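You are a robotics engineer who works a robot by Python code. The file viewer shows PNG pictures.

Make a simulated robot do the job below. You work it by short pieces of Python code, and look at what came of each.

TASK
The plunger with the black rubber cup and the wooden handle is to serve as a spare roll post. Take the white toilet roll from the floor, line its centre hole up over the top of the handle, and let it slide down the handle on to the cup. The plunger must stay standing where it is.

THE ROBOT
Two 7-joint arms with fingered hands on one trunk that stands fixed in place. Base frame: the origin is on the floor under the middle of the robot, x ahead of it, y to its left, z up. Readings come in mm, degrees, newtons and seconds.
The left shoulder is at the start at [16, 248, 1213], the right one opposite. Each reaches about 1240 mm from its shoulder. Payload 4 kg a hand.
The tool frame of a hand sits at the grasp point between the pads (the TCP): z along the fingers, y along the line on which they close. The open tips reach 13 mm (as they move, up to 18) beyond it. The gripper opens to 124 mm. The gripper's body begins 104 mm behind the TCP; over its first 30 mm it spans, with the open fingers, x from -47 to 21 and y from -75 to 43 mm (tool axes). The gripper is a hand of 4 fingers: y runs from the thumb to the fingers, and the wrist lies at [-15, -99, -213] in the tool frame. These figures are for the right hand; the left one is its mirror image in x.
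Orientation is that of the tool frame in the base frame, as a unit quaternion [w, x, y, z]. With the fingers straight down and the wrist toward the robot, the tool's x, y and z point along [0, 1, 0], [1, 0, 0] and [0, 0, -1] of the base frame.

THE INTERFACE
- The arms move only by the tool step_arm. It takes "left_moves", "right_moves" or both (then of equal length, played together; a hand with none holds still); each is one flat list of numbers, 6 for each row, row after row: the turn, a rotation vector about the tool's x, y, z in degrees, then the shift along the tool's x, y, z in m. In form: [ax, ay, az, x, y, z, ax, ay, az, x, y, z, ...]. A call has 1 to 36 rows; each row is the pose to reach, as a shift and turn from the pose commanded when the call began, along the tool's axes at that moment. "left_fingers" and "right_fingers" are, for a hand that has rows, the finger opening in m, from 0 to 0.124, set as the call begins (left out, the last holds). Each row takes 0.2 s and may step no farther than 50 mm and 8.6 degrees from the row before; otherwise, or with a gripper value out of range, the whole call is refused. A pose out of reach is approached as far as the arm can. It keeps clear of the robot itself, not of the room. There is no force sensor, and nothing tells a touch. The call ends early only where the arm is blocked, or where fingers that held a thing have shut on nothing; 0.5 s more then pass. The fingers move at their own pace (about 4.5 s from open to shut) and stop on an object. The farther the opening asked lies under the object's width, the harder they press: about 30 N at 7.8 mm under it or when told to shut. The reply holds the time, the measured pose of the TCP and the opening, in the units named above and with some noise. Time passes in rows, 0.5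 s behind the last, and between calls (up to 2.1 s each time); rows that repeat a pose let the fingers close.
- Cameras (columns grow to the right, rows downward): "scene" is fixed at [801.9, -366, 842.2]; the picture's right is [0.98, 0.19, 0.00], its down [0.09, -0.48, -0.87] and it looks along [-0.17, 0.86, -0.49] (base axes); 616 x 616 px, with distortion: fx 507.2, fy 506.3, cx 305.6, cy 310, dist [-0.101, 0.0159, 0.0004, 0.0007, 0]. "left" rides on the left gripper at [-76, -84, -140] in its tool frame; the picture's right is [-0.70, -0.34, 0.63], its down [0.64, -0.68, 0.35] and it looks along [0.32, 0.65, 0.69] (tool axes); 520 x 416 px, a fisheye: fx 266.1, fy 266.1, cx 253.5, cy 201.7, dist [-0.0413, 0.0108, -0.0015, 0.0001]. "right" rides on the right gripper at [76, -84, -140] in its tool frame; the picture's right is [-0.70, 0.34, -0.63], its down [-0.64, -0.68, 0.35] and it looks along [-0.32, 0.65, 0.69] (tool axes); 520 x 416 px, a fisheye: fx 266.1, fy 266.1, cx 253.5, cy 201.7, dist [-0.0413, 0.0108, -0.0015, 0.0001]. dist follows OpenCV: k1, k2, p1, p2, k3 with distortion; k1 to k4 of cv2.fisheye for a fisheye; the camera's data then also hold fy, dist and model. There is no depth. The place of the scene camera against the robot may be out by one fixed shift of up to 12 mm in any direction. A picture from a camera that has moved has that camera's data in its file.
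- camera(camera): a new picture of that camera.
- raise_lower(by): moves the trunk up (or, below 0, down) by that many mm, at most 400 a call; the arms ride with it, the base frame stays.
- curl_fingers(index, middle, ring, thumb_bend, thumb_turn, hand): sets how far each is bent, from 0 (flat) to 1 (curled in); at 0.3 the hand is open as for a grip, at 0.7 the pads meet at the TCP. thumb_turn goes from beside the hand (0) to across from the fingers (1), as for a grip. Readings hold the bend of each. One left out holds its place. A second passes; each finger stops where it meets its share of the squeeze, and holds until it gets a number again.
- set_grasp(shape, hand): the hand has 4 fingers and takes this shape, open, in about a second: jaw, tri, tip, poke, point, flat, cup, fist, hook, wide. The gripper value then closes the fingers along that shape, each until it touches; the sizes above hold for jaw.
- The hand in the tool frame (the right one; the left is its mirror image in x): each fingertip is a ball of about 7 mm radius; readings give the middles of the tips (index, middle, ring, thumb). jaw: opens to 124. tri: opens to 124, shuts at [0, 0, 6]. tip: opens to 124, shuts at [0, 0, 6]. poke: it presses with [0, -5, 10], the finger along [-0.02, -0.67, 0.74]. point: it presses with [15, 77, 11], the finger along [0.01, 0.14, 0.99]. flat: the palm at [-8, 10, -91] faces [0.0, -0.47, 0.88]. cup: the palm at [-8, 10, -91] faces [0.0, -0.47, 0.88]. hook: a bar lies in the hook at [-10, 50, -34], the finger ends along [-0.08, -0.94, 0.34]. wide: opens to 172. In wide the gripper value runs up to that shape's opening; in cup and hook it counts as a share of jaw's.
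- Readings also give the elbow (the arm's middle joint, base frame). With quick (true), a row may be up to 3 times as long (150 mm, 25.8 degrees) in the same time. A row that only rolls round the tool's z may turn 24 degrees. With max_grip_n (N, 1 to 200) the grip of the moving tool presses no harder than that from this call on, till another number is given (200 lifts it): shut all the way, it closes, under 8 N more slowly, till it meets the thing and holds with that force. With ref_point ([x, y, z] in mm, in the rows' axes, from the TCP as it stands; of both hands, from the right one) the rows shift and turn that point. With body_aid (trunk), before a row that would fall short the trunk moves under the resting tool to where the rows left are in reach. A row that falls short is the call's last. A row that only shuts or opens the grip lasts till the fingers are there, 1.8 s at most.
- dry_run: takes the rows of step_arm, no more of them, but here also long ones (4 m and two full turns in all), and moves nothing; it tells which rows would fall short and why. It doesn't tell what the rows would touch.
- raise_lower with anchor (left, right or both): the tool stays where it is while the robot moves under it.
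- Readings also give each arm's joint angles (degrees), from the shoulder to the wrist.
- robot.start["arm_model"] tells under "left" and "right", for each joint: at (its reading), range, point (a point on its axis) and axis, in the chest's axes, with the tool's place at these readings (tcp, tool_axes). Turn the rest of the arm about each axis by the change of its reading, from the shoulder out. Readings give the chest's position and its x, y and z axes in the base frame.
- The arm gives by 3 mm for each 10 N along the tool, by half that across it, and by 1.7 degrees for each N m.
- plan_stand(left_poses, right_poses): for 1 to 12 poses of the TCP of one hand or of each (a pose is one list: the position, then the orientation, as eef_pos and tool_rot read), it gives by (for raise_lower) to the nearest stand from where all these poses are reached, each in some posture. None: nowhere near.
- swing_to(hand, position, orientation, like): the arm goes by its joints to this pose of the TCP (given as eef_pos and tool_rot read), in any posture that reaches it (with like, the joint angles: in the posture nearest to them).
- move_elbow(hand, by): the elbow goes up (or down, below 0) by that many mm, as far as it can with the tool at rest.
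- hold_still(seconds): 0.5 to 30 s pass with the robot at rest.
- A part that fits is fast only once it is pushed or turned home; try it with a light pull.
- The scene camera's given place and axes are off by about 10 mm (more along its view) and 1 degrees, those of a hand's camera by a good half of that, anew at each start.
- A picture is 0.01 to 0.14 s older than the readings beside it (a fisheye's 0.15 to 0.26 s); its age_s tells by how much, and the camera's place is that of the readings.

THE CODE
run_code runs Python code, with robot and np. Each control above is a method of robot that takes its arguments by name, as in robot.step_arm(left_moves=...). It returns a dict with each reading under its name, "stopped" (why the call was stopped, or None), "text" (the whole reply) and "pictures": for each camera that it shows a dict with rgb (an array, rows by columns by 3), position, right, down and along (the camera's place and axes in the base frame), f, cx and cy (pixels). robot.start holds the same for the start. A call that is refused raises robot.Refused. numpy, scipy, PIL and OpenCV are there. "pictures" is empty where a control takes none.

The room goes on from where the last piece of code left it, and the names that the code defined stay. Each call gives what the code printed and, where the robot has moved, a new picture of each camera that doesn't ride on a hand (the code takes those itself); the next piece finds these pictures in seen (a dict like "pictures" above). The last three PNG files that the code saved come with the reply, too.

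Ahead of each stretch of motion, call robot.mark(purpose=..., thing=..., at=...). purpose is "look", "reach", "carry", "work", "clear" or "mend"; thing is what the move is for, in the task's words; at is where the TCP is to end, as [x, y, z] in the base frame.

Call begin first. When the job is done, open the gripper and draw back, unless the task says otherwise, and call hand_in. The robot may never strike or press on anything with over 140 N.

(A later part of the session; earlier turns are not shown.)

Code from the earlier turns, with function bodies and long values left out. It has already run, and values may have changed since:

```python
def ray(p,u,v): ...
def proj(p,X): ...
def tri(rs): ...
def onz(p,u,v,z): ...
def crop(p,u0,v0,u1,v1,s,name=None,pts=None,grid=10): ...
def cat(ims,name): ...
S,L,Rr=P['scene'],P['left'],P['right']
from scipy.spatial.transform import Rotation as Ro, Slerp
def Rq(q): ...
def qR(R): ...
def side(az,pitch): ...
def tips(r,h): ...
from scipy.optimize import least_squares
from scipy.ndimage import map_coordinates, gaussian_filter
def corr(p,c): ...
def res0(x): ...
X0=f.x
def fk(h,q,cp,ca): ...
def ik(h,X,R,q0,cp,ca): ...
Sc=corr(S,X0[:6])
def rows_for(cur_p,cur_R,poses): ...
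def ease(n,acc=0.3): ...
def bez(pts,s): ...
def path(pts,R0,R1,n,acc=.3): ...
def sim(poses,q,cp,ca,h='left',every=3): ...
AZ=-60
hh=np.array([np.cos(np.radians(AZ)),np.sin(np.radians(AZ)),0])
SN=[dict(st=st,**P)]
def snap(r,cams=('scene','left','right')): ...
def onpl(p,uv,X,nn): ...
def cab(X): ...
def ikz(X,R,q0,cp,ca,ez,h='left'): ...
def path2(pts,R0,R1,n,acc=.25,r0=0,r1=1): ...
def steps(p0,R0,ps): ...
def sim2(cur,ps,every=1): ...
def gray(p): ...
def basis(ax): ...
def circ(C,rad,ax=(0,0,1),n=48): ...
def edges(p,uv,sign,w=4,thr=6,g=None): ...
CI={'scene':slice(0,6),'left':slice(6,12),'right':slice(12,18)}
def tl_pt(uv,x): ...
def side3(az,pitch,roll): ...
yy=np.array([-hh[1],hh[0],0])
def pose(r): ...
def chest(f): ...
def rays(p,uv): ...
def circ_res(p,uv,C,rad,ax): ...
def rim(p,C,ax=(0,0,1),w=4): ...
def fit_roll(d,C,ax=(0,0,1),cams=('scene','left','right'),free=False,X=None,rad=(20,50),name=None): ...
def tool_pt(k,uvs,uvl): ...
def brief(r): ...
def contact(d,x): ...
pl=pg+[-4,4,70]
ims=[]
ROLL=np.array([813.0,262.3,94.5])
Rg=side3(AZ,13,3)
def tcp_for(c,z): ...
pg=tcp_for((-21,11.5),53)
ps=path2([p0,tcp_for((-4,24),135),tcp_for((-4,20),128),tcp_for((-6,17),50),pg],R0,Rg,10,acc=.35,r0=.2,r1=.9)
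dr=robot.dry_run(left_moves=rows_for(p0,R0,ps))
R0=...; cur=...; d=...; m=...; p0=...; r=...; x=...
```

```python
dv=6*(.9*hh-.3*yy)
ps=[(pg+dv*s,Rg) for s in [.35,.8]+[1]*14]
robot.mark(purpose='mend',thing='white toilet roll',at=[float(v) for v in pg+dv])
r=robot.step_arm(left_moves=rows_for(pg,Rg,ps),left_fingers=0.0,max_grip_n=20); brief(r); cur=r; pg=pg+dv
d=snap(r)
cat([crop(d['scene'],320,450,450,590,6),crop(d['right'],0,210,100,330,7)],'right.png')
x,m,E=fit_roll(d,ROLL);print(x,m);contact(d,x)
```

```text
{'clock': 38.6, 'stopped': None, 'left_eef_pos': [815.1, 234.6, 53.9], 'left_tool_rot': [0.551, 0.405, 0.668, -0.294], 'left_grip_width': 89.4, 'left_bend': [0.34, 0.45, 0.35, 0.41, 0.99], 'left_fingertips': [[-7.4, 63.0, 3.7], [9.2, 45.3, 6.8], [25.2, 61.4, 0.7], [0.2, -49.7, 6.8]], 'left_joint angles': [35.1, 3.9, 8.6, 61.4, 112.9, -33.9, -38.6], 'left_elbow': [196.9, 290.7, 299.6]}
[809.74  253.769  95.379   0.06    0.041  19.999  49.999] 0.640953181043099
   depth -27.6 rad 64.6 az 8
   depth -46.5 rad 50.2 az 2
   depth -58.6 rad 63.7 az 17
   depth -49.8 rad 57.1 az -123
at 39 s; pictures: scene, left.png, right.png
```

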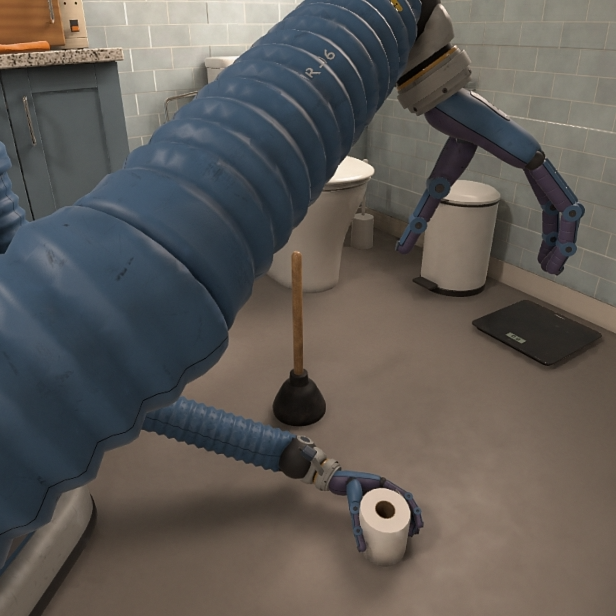

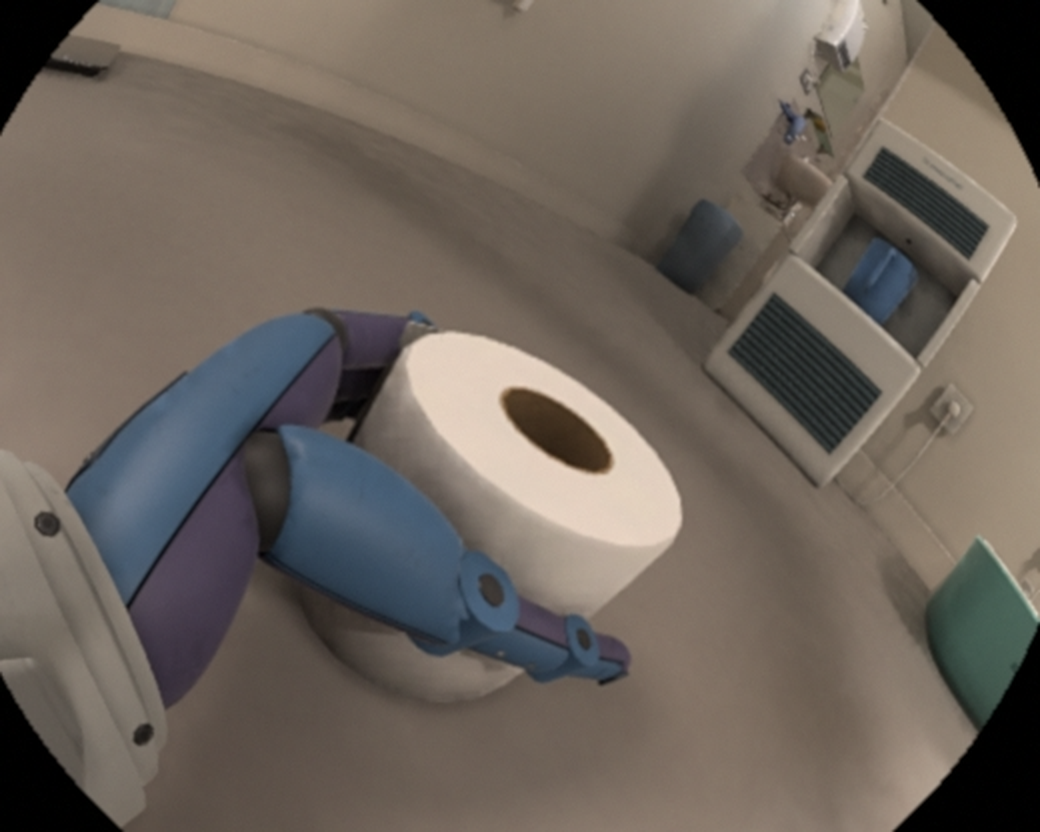

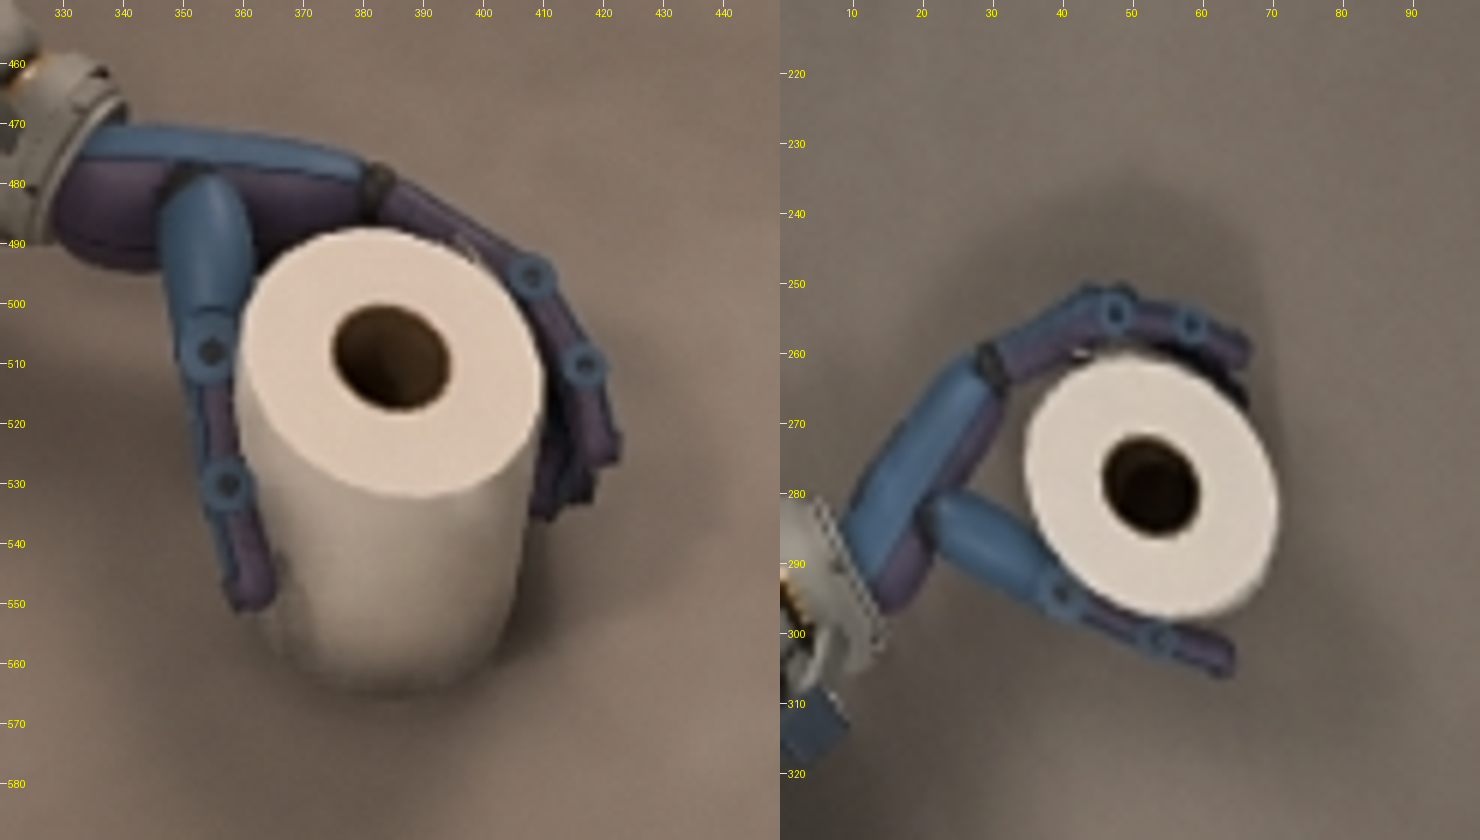

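```python
pl=pg+[0,0,25]
ps=path2([pg,pl],Rg,Rg,5,acc=.5)
robot.mark(purpose='carry',thing='white toilet roll',at=[float(v) for v in pl])
r=robot.step_arm(left_moves=rows_for(pg,Rg,ps),max_grip_n=15); cur=r; brief(r)
d=snap(r)
cat([crop(d['scene'],320,440,450,590,6),crop(d['right'],0,210,100,330,7)],'right.png')
def ell(x,rad,n,dz=0):
    e1,e2,ax=basis([x[3],x[4],1]); t=np.linspace(0,2*np.pi,n,endpoint=False)
    M=np.array([[1+x[5],x[7]],[x[7],1+x[6]]]); q=rad*np.stack([np.cos(t),np.sin(t)],1)@M
    return x[:3]+q[:,:1]*e1+q[:,1:]*e2+dz*ax
def curve_res(q,uv):
    i=((uv[:,None]-q[None])**2).sum(2).argmin(1); tg=np.roll(q,-1,0)-np.roll(q,1,0); tg/=np.linalg.norm(tg,axis=1)[:,None]
    e=uv-q[i]; return e[:,0]*tg[i,1]-e[:,1]*tg[i,0]
def fit_ell(d,x,cams=('scene','left','right'),X=None,ws=(6,3,2)):
    X=X0 if X is None else X; x=np.array(x,float); ps={c:corr(d[c],X[CI[c]]) for c in cams}
    for w in ws:
        E={c:(edges(ps[c],proj(ps[c],ell(x,20,32)),1,w),edges(ps[c],proj(ps[c],ell(x,50,48)),-1,w,thr=4)) for c in cams}
        def e(x): return np.concatenate([curve_res(proj(ps[c],ell(x,(20,50)[j],180)),E[c][j]) for c in cams for j in (0,1) if len(E[c][j])])
        f=least_squares(e,x,loss='soft_l1',f_scale=.4,x_scale=[1,1,1]+[.01]*5);x=f.x
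    w_,v_=np.linalg.eigh([[1+x[5],x[7]],[x[7],1+x[6]]])
    print('C',x[:3].round(1),'tilt deg',np.degrees(x[3:5]).round(1),'diam',(100*w_).round(1),'minor az',round(np.degrees(np.arctan(v_[1,0]/v_[0,0]))),'res',np.median(abs(f.fun)).round(2))
    return x,E
fit_ell(SN[5],[808,261,95,0,0,0,0,0]);fit_ell(SN[9],[834,250,95,0,0,0,0,0]);fit_ell(SN[11],[813,262,95,0,0,0,0,0])
x12,_=fit_ell(SN[12],[809,254,95,0,0,-.08,0,0]); x13,E=fit_ell(d,x12+[0,0,25,0,0,0,0,0])
```

```text
{'clock': 40.1, 'stopped': None, 'left_eef_pos': [814.9, 233.7, 77.9], 'left_tool_rot': [0.55, 0.405, 0.669, -0.295], 'left_grip_width': 90.5, 'left_bend': [0.32, 0.45, 0.41, 0.36, 0.99], 'left_fingertips': [[-8.1, 67.3, 3.8], [9.7, 43.6, 7.2], [24.4, 53.0, 0.9], [1.1, -52.5, 7.0]], 'left_joint angles': [33.4, 5.7, 5.5, 66.5, 111.5, -30.7, -33.3], 'left_elbow': [182.4, 303.4, 298.1]}
C [808.6 261.   94.9] tilt deg [ 0.4 -0.3] diam [96.  99.4] minor az 33 res 0.18
C [834.  250.3  94.2] tilt deg [0.4 0.5] diam [98.9 99.3] minor az 70 res 0.27
C [813.1 261.5  93.8] tilt deg [1.  0.4] diam [ 97.6 102.4] minor az -77 res 0.41
C [809.2 253.5  95.4] tilt deg [0.3 0.2] diam [88.9 99.2] minor az 20 res 0.2
C [808.3 251.3 117.9] tilt deg [ 1.1 -1.3] diam [ 91. 100.] minor az 11 res 0.19
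at 40 s; pictures: scene, left.png, right.png
```

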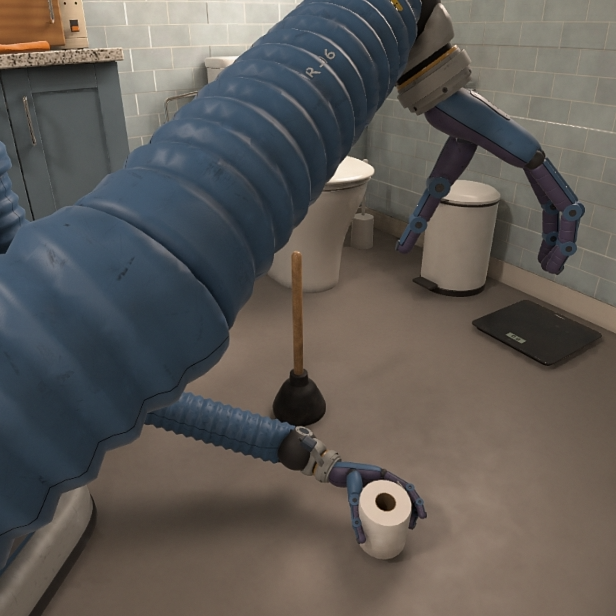

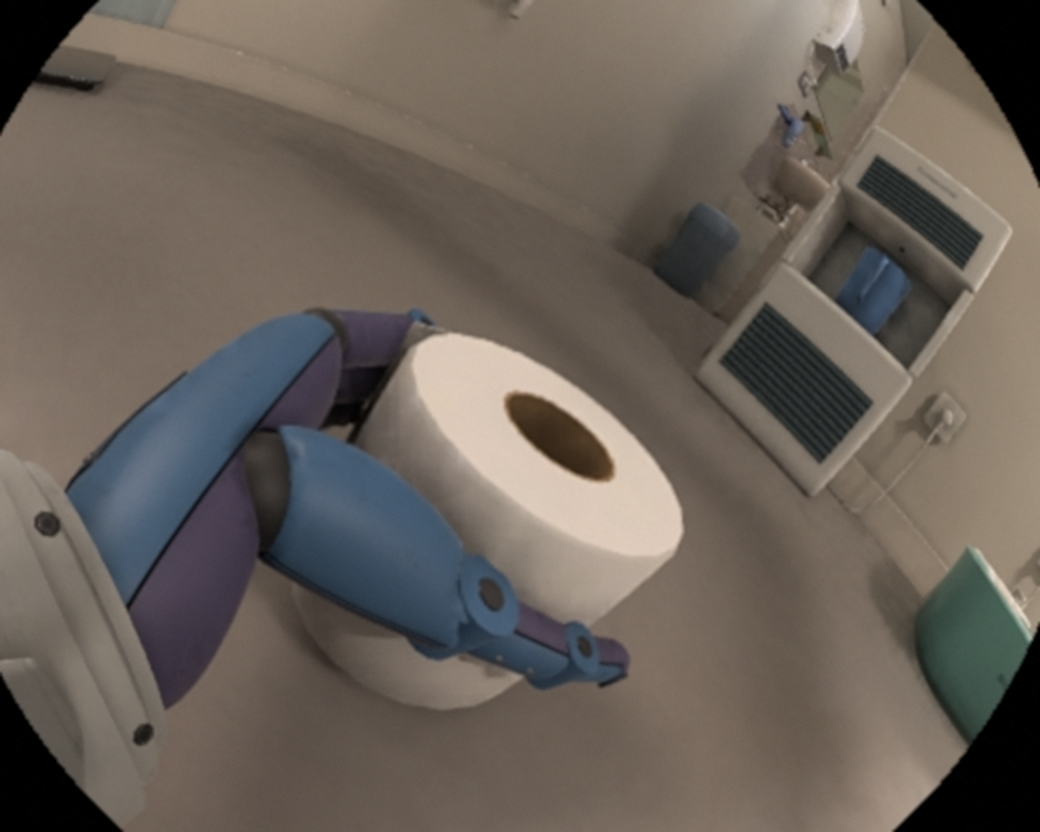

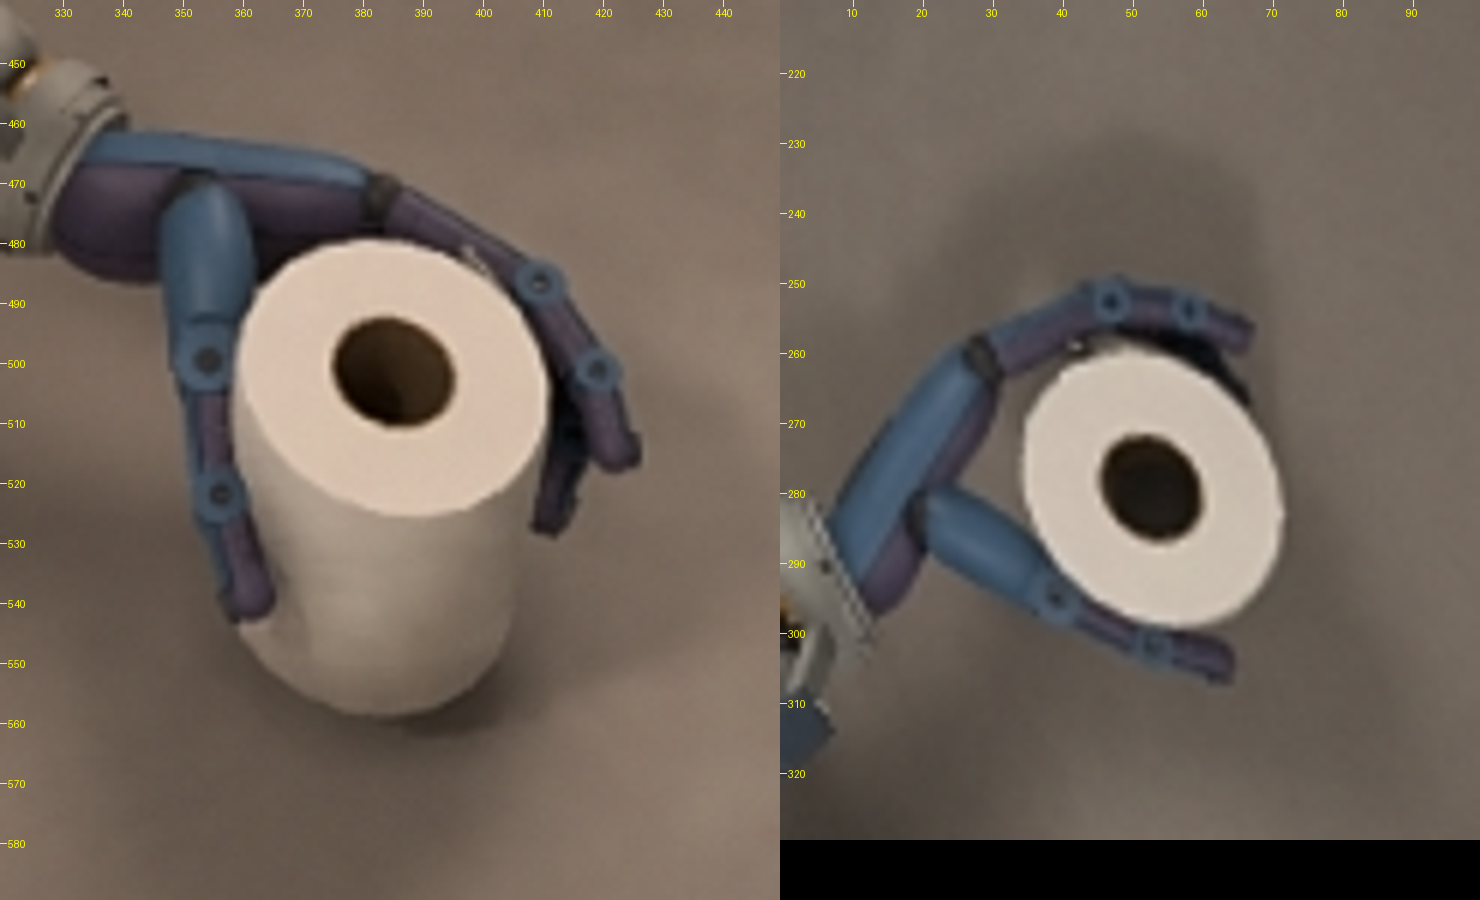

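```python
robot.mark(purpose='carry',thing='white toilet roll',at=[float(v) for v in pl+[0,0,130]])
r=robot.raise_lower(by=130,anchor='right'); brief(r); cur=r
d=snap(r)
cat([crop(d['scene'],320,390,460,540,6),crop(d['right'],0,210,100,330,7)],'right.png')
x14,E=fit_ell(d,x13+np.r_[pose(r)[0]-pose(SN[13]['st'])[0],np.zeros(5)])
def inhand(k,x):
    p,R=pose(SN[k]['st']);ax=basis([x[3],x[4],1])[2];return R.T@(x[:3]-p),R.T@ax
for k,x in [(12,x12),(13,x13),(14,x14)]: print(inhand(k,x))
```

```text
{'clock': 42.7, 'stopped': None, 'left_eef_pos': [815.4, 232.5, 207.3], 'left_tool_rot': [0.549, 0.405, 0.669, -0.294], 'left_grip_width': 90.5, 'left_bend': [0.32, 0.45, 0.42, 0.36, 0.99], 'left_fingertips': [[-6.9, 67.1, 3.2], [9.7, 43.6, 7.2], [24.9, 51.7, -0.1], [1.1, -52.5, 7.0]], 'left_joint angles': [29.1, -3.4, 24.6, 53.6, 95.9, -42.5, -38.2], 'left_elbow': [221.0, 229.9, 472.1]}
C [808.5 251.5 246.1] tilt deg [ 1.5 -1.6] diam [91.  99.6] minor az 14 res 0.27
(array([-35.949,   6.527, -27.979]), array([-0.973,  0.059, -0.221]))
(array([-34.683,   5.074, -26.982]), array([-0.979,  0.056, -0.194]))
(array([-33.132,   5.537, -28.045]), array([-0.98 ,  0.061, -0.188]))
at 43 s; pictures: scene, left.png, right.png
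```

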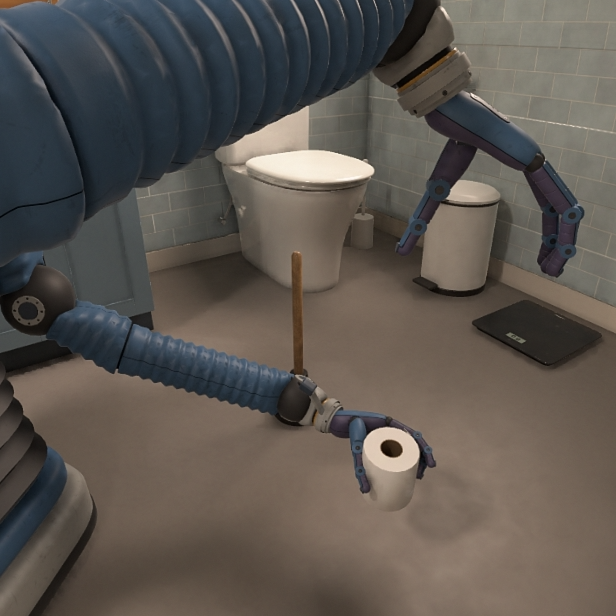

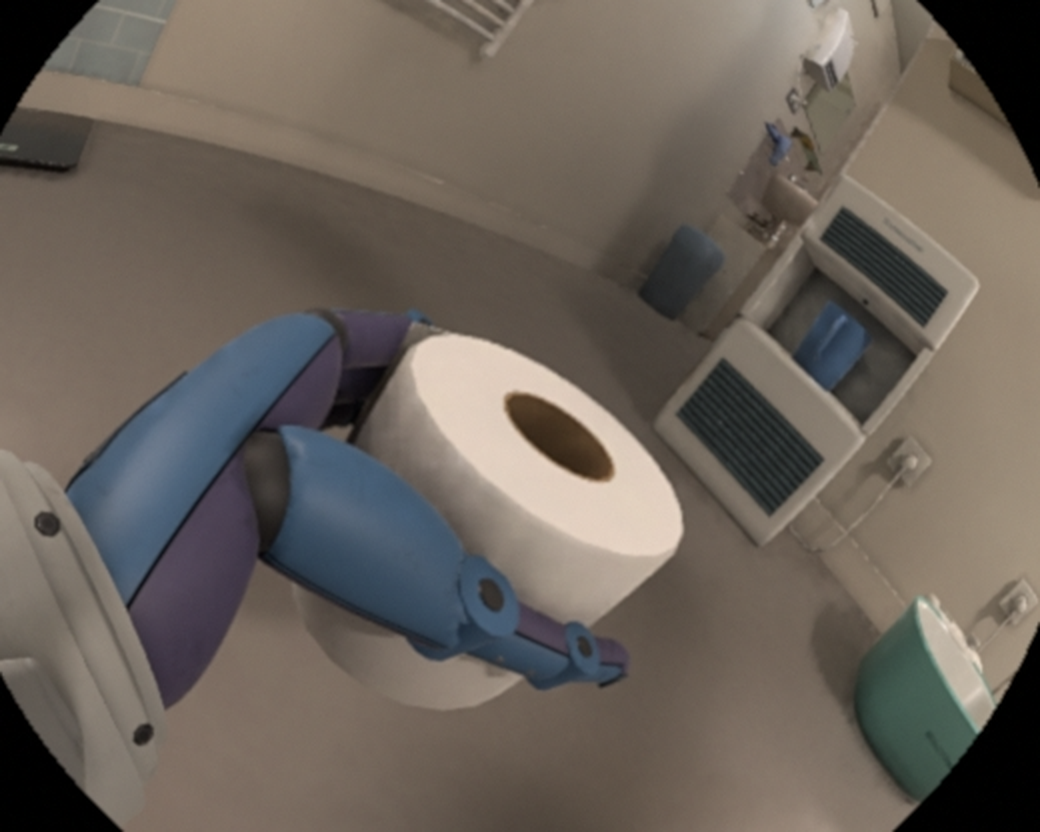

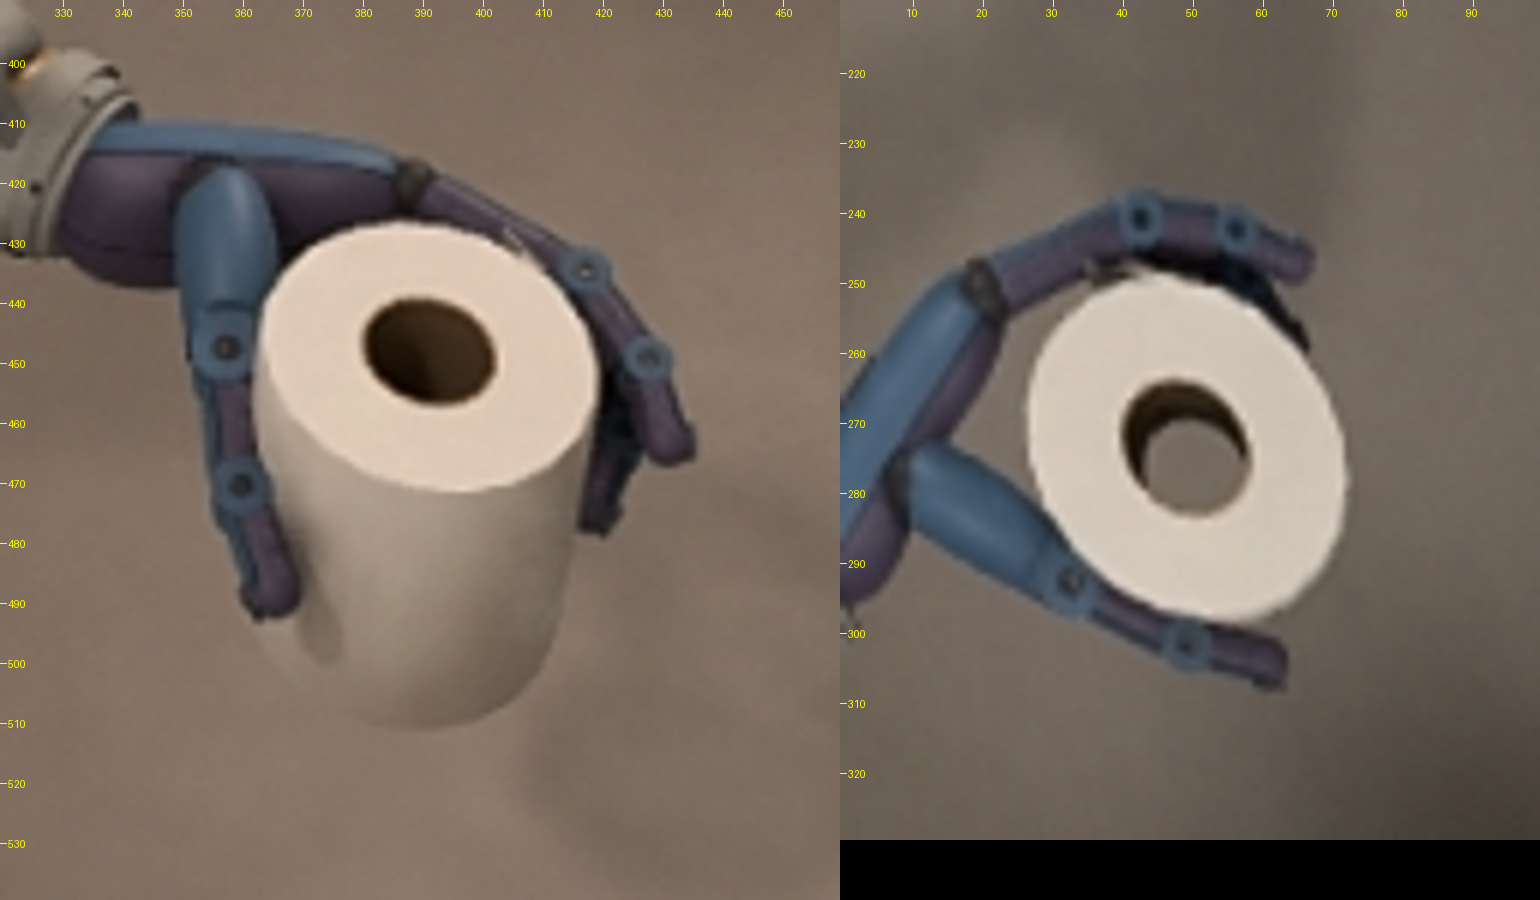

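```python
Ct=np.array([-34.,5.3,-27.5]); At=np.array([-.98,.059,-.19]); At/=np.linalg.norm(At)
def upright(R,At):
    a=R@At; v=np.cross(a,[0,0,1.]); return Ro.from_rotvec(v/np.linalg.norm(v)*np.arcsin(np.linalg.norm(v))).as_matrix()@R
p0,R0=pose(cur)
for az in [-45,-35]:
    Rp=upright(side3(az,13,3),At); ph=np.array([570,610,553.])-Rp@Ct
    ps=path2([p0,[790,330,420],[700,430,560],ph],R0,Rp,26,acc=.3)
    print(az,ph,steps(p0,R0,ps))
    low=path2([ph,ph-[0,0,320]],Rp,Rp,10)
    sim2(cur,ps+low,3)
    body=[([8,-99,-213],48),([8,-66,-170],42),([-76,-84,-140],25),([30,33,-99],15),([28,72,-56],12),(Ct-At*75,55)]
    hs=np.linspace([570,610,100],[570,610,421],40); rh=np.array([[800,112,653],[783,188,792],[938,120,650]])
    print('handle clr',[round(min(np.linalg.norm(hs-(X+R@b_),axis=1).min() for X,R in ps)-r_-11) for b_,r_ in body],'right hand clr',round(min(np.linalg.norm(rh-(X+R@b_),axis=1).min()-r_ for X,R in ps for b_,r_ in body)))
    print(robot.dry_run(left_moves=rows_for(p0,R0,ps+low))['text'])
```

```text
-45 [582.417 593.38  514.142] (np.float64(28.517859570511675), np.float64(0.9312663861272533))
0 [815. 234. 210.] [ 29.  -3.  24.  54.  96. -42. -38.] 0.0 E [219. 230. 471.] cab 617 dist 517 W [620. 364. 243.]
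3 [810. 251. 247.] [ 26.  -3.  22.  62.  92. -41. -29.] 0.0 E [193. 235. 464.] cab 596 dist 496 W [613. 379. 280.]
6 [796. 285. 313.] [ 21.  -1.  21.  75.  86. -39. -15.] 0.0 E [155. 250. 456.] cab 557 dist 457 W [596. 407. 345.]
9 [773. 327. 383.] [ 18.   1.  21.  87.  78. -39.  -1.] 0.0 E [119. 269. 452.] cab 519 dist 419 W [568. 441. 414.]
12 [742. 376. 446.] [ 14.   3.  24.  97.  73. -40.  10.] 0.0 E [ 90. 287. 450.] cab 485 dist 385 W [531. 481. 475.]
15 [701. 434. 494.] [ 11.   5.  28. 103.  72. -43.  17.] 0.0 E [ 60. 310. 452.] cab 448 dist 348 W [485. 528. 521.]
18 [652. 499. 520.] [  8.   8.  34. 107.  76. -45.  19.] 0.0 E [ 27. 337. 458.] cab 406 dist 306 W [432. 584. 546.]
21 [607. 559. 521.] [  5.  10.  40. 106.  82. -47.  16.] 0.0 E [  1. 358. 465.] cab 372 dist 272 W [385. 638. 547.]
24 [584. 591. 515.] [  4.  11.  43. 104.  86. -48.  13.] 0.0 E [-11. 368. 469.] cab 357 dist 257 W [361. 668. 540.]
27 [582. 593. 471.] [  4.   9.  43.  99.  89. -49.   7.] 0.0 E [ -5. 355. 465.] cab 370 dist 270 W [359. 670. 496.]
30 [582. 593. 354.] [  8.   7.  44.  85.  96. -51. -11.] 0.0 E [ 26. 331. 457.] cab 409 dist 309 W [359. 670. 379.]
33 [582. 593. 237.] [ 14.   7.  47.  66. 102. -56. -29.] 0.0 E [ 75. 334. 456.] cab 442 dist 342 W [359. 670. 262.]
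35 [582. 593. 194.] [ 16.   8.  48.  57. 104. -58. -36.] 0.0 E [ 99. 345. 459.] cab 451 dist 351 W [359. 670. 219.]
handle clr [85, 82, 185, 70, 86, -9] right hand clr 323
every row is in reach
left fingertips at the last pose, as now bent (base frame): [[632.0, 638.0, 205.0], [617.0, 622.0, 186.0], [616.0, 634.0, 173.0], [550.0, 552.0, 189.0]]
-35 [585.114 595.789 514.142] (np.float64(28.535305688125277), np.float64(1.5415884846312515))
0 [815. 234. 210.] [ 29.  -3.  24.  54.  96. -42. -38.] 0.0 E [219. 230. 471.] cab 617 dist 517 W [620. 364. 243.]
3 [810. 251. 247.] [ 26.  -3.  23.  63.  92. -40. -29.] 0.0 E [192. 233. 464.] cab 596 dist 496 W [612. 378. 280.]
6 [796. 285. 313.] [ 21.  -2.  21.  76.  85. -38. -15.] 0.0 E [151. 244. 455.] cab 560 dist 460 W [592. 402. 345.]
9 [773. 327. 383.] [ 17.  -1.  22.  88.  76. -36.  -0.] 0.0 E [115. 253. 451.] cab 527 dist 427 W [562. 430. 414.]
12 [742. 377. 446.] [ 14.  -1.  25.  98.  68. -38.  12.] 0.0 E [ 87. 256. 449.] cab 505 dist 405 W [523. 462. 475.]
15 [701. 434. 494.] [ 12.   0.  30. 106.  64. -40.  20.] 0.0 E [ 62. 264. 449.] cab 482 dist 382 W [475. 503. 521.]
18 [654. 500. 520.] [  9.   2.  36. 110.  66. -41.  23.] 0.0 E [ 34. 284. 451.] cab 448 dist 348 W [423. 552. 546.]
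21 [610. 561. 521.] [  6.   4.  41. 110.  71. -42.  22.] 0.0 E [  6. 307. 455.] cab 412 dist 312 W [377. 602. 547.]
24 [587. 594. 515.] [  4.   5.  44. 108.  75. -42.  19.] 0.0 E [ -7. 320. 459.] cab 394 dist 294 W [353. 631. 540.]
27 [585. 596. 471.] [  5.   4.  44. 103.  80. -41.  12.] 0.0 E [ -5. 310. 457.] cab 403 dist 303 W [351. 633. 496.]
30 [585. 596. 354.] [  8.   2.  46.  89.  92. -43.  -9.] 0.0 E [ 26. 286. 451.] cab 441 dist 341 W [351. 633. 379.]
33 [585. 596. 237.] [ 14.   1.  51.  71. 100. -49. -29.] 0.0 E [ 76. 287. 450.] cab 476 dist 376 W [351. 633. 262.]
35 [585. 596. 194.] [ 17.   3.  53.  62. 103. -51. -36.] 0.0 E [ 98. 298. 452.] cab 484 dist 384 W [351. 633. 219.]
handle clr [104, 98, 195, 67, 81, -9] right hand clr 323
every row is in reach
left fingertips at the last pose, as now bent (base frame): [[626.0, 648.0, 205.0], [614.0, 630.0, 186.0], [611.0, 642.0, 173.0], [560.0, 550.0, 189.0]]
at 43 s; pictures: scene
```

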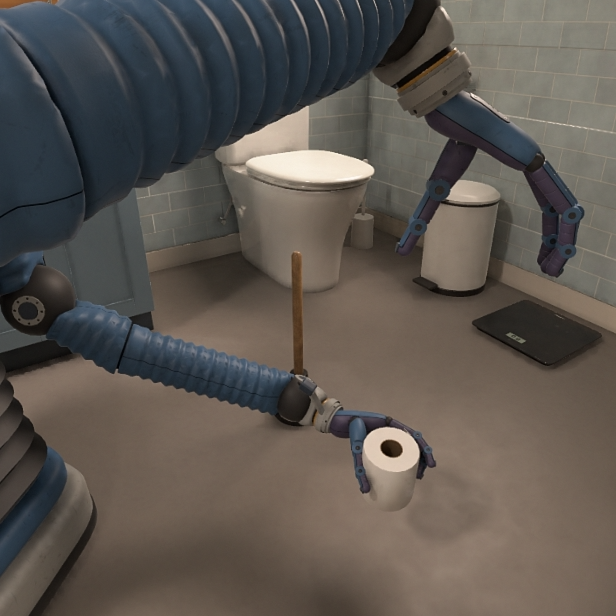

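```python
Rp=upright(side3(-43,13,3),At); ph=np.array([570,610,553.])-Rp@Ct
ps=path2([p0,[790,330,420],[700,430,565],ph],R0,Rp,26,acc=.3)
robot.mark(purpose='carry',thing='white toilet roll',at=[float(v) for v in ph])
r=robot.step_arm(left_moves=rows_for(p0,R0,ps)); brief(r); cur=r
d=snap(r,('scene','left'))
p,R=pose(r);print(ph,p+R@Ct,R@At)
crop(d['scene'],235,160,355,290,8,'a.png',pts=proj(Sc,np.r_[circ(p+R@Ct,50,R@At),circ(p+R@(Ct-At*95),50,R@At)]))
```

```text
{'clock': 48.3, 'stopped': None, 'left_eef_pos': [581.4, 596.0, 512.8], 'left_tool_rot': [0.6, 0.301, 0.71, -0.214], 'left_grip_width': 90.5, 'left_bend': [0.32, 0.45, 0.42, 0.36, 0.99], 'left_fingertips': [[-6.9, 67.1, 3.2], [9.7, 43.6, 7.2], [24.9, 51.7, -0.1], [1.1, -52.5, 7.0]], 'left_joint angles': [-7.3, 23.9, 31.3, 104.9, 98.1, -28.6, 13.5], 'left_elbow': [-84.5, 474.1, 528.0]}
[582.989 593.824 514.142] [568.522 612.337 551.628] [0.    0.002 1.   ]
at 48 s; pictures: scene, left.png, a.png
```

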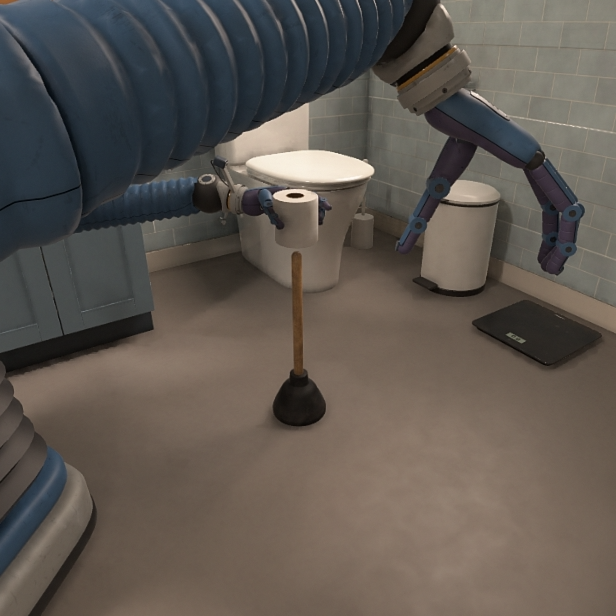

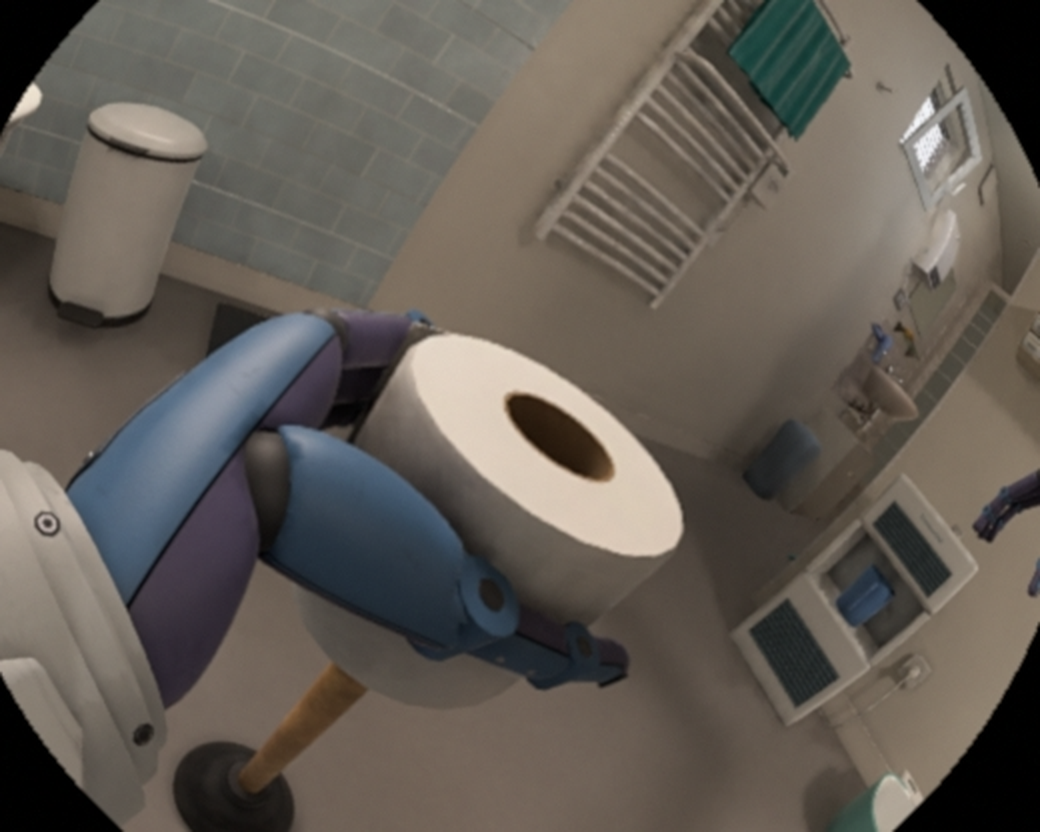

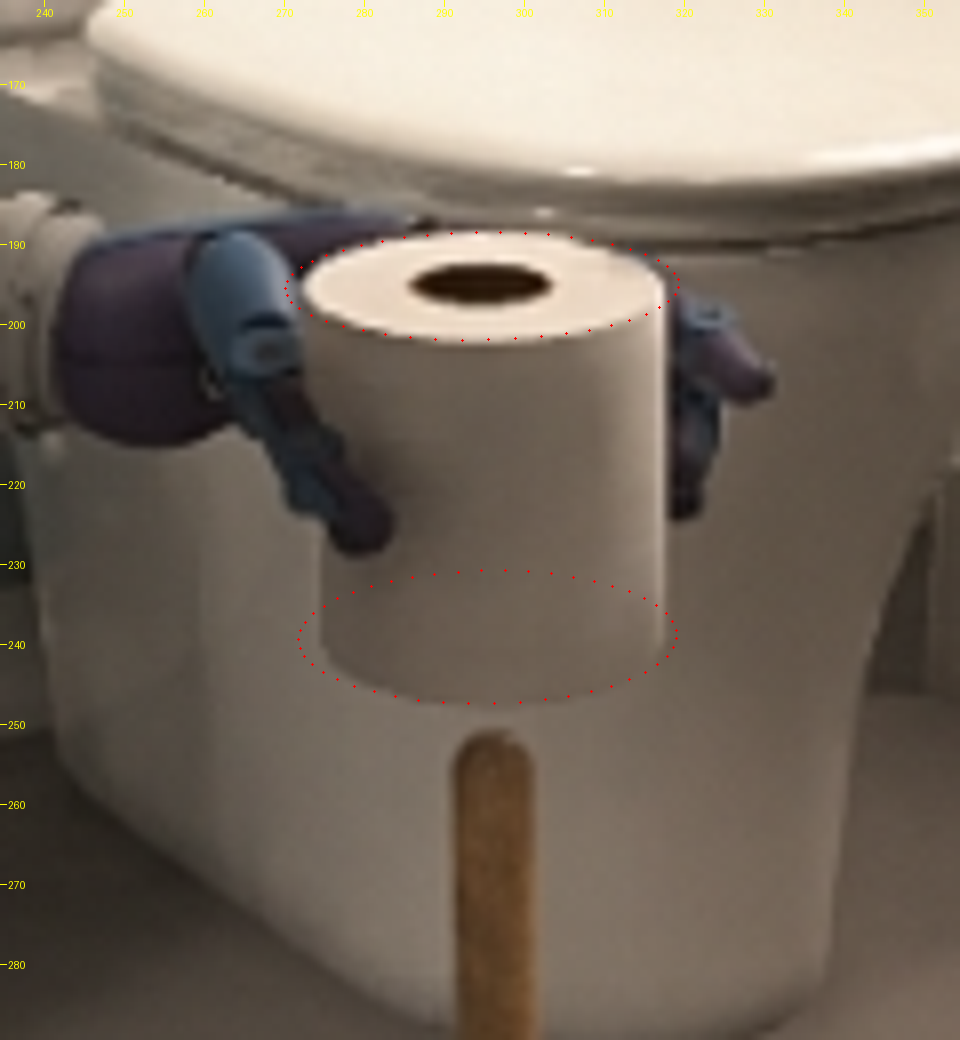

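```python
x15,E=fit_ell(d,np.r_[p+R@Ct,0,0,-.07,-.02,-.035],cams=('scene','left'),ws=(3,2))
def handle_edges(p,Hxy,zs,w=6):
    rgb=p['rgb'].astype(float); g=gaussian_filter((rgb[...,0]-rgb[...,2])/(rgb.sum(2)+1)*300,.7); o=[]
    v=np.r_[Hxy-p['position'][:2],0];v/=np.linalg.norm(v);n=np.array([-v[1],v[0],0])
    for z in zs:
        c=np.r_[Hxy,z];a,b=proj(p,[c,c+[0,0,1]]);t=(b-a)/np.linalg.norm(b-a)
        for sg in (1,-1):
            e=proj(p,c+n*11.3*sg)[0];nr=np.array([t[1],-t[0]]);nr*=np.sign(nr@(e-a));s=np.arange(-w,w,.1);q=e+s[:,None]*nr
            dv=-np.gradient(map_coordinates(g,[q[:,1],q[:,0]],order=3));o.append(q[dv.argmax()])
    return np.array(o)
def fit_handle(d,Hxy,zl,zs):
    ps_={c:corr(d[c],X0[CI[c]]) for c in ('scene','left')}
    HE={'scene':handle_edges(ps_['scene'],Hxy,zs,3),'left':handle_edges(ps_['left'],Hxy,zl,7)}
    RY={c:rays(ps_[c],HE[c]) for c in HE}
    def e(h):
        ax=np.array([h[2],h[3],1]);o=[]
        for c in HE:
            n=np.cross(RY[c],ax);n/=np.linalg.norm(n,axis=1)[:,None];o.append(abs(n@(np.r_[h[:2],420]-ps_[c]['position']))-h[4])
        return np.concatenate(o)
    f=least_squares(e,np.r_[Hxy,0,0,11.3],loss='soft_l1',f_scale=.5);print('handle',f.x[:2].round(1),'lean',np.degrees(f.x[2:4]).round(2),'r',f.x[4].round(1),np.median(abs(f.fun)).round(2))
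    return f.x,HE,ps_
h,HE,pp=fit_handle(d,np.array([570,610.]),np.arange(170,350,10),np.arange(140,415,10))
axp=[x15[:3]-basis([x15[3],x15[4],1])[2]*s for s in range(0,450,20)]
crop(pp['left'],70,150,350,416,4,'a.png',pts=np.r_[HE['left'],proj(pp['left'],np.r_[ell(x15,50,60),ell(x15,20,30),ell(x15,50,60,-95),axp])],grid=20)
print(cab(cur['left_elbow']))
low=path2([ph,ph-[0,0,320]],Rp,Rp,12);sim2(cur,low)
```

```text
C [568.3 611.5 551.5] tilt deg [-0.1 -0.6] diam [88.1 99.3] minor az 34 res 0.15
handle [568.6 612.8] lean [-0.07 -0.29] r 10.5 0.17
230.11057888084645
0 [583. 594. 506.] [ -7.  23.  31. 104.  98. -28.  13.] 0.0 E [-83. 469. 525.] cab 235 dist 135 W [359. 660. 533.]
1 [583. 594. 483.] [ -6.  21.  31. 102. 100. -30.   8.] 0.0 E [-76. 454. 515.] cab 250 dist 150 W [359. 660. 510.]
2 [583. 594. 452.] [ -4.  19.  32.  99. 102. -32.   2.] 0.0 E [-66. 434. 504.] cab 272 dist 172 W [359. 660. 479.]
3 [583. 594. 419.] [ -2.  17.  32.  95. 105. -34.  -3.] 0.0 E [-53. 416. 494.] cab 293 dist 193 W [359. 660. 446.]
4 [583. 594. 387.] [ -1.  15.  33.  91. 107. -36.  -9.] 0.0 E [-40. 400. 485.] cab 314 dist 214 W [359. 660. 413.]
5 [583. 594. 354.] [  1.  14.  34.  86. 108. -39. -14.] 0.0 E [-25. 387. 478.] cab 333 dist 233 W [359. 660. 381.]
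6 [583. 594. 321.] [  3.  12.  35.  82. 110. -41. -19.] 0.0 E [-10. 377. 473.] cab 352 dist 252 W [359. 660. 348.]
7 [583. 594. 289.] [  5.  11.  36.  77. 112. -43. -24.] 0.0 E [  7. 369. 469.] cab 369 dist 269 W [359. 660. 316.]
8 [583. 594. 256.] [  7.  11.  37.  71. 113. -46. -29.] 0.0 E [ 26. 365. 466.] cab 385 dist 285 W [359. 660. 283.]
9 [583. 594. 225.] [ 10.  11.  38.  66. 114. -48. -34.] 0.0 E [ 45. 363. 464.] cab 400 dist 300 W [359. 660. 252.]
10 [583. 594. 202.] [ 11.  11.  38.  61. 115. -50. -37.] 0.0 E [ 60. 365. 464.] cab 410 dist 310 W [359. 660. 229.]
11 [583. 594. 194.] [ 12.  11.  39.  59. 116. -51. -38.] 0.0 E [ 66. 366. 464.] cab 413 dist 313 W [359. 660. 221.]
at 48 s; pictures: a.png
```

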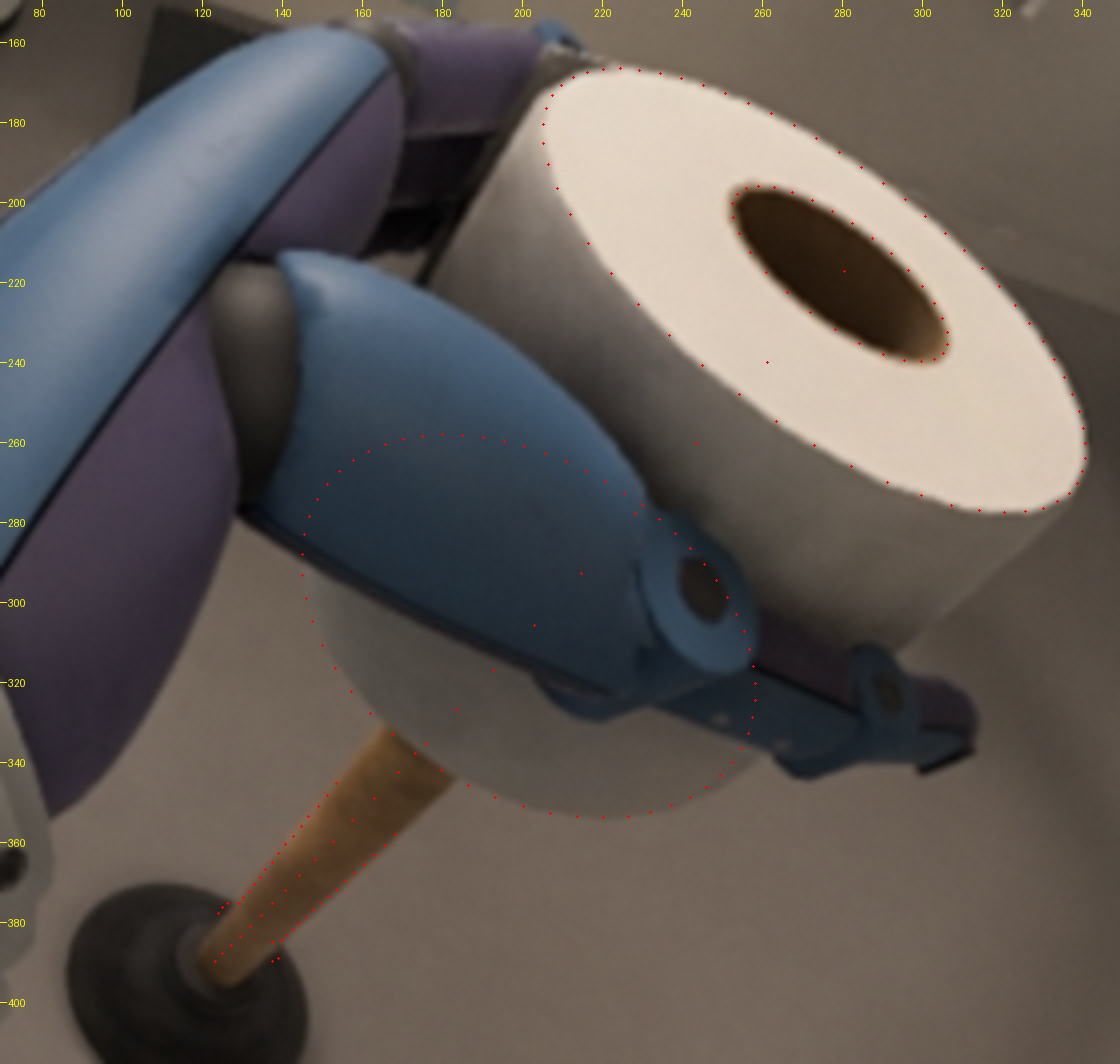

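```python
p1=ph+[-.5,1.2,-150]
ps=path2([ph,p1],Rp,Rp,14,acc=.35)
robot.mark(purpose='carry',thing='white toilet roll',at=[float(v) for v in p1])
r=robot.step_arm(left_moves=rows_for(ph,Rp,ps)); brief(r); cur=r
d=snap(r,('scene','left'))
p,R=pose(r);print(p1,p+R@Ct,R@At,cab(r['left_elbow']))
x16,E=fit_ell(d,np.r_[p+R@Ct,x15[3:]],cams=('scene','left'),ws=(3,2))
h,HE,pp=fit_handle(d,np.array([568.6,612.8]),np.r_[130,140,150,160,405,410,415],np.arange(140,270,10))
cat([crop(d['scene'],240,230,350,440,5),crop(S,240,230,350,440,5)],'a.png')
```

```text
{'clock': 51.7, 'stopped': None, 'left_eef_pos': [581.6, 594.8, 365.0], 'left_tool_rot': [0.6, 0.301, 0.709, -0.213], 'left_grip_width': 90.5, 'left_bend': [0.32, 0.45, 0.42, 0.36, 0.99], 'left_fingertips': [[-6.9, 67.1, 3.2], [9.7, 43.6, 7.2], [24.9, 51.7, -0.1], [1.1, -52.5, 7.0]], 'left_joint angles': [0.9, 14.1, 33.8, 87.6, 107.7, -38.6, -12.1], 'left_elbow': [-31.7, 393.4, 479.8]}
[582.489 595.024 364.142] [568.642 611.091 403.82 ] [-0.002  0.001  1.   ] 324.484656952075
C [569.9 609.9 405.1] tilt deg [-0.5 -1. ] diam [ 87.8 100.5] minor az 34 res 0.19
handle [569.2 610. ] lean [-0.13 -0.27] r 10.8 0.43
at 52 s; pictures: scene, left.png, a.png
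```

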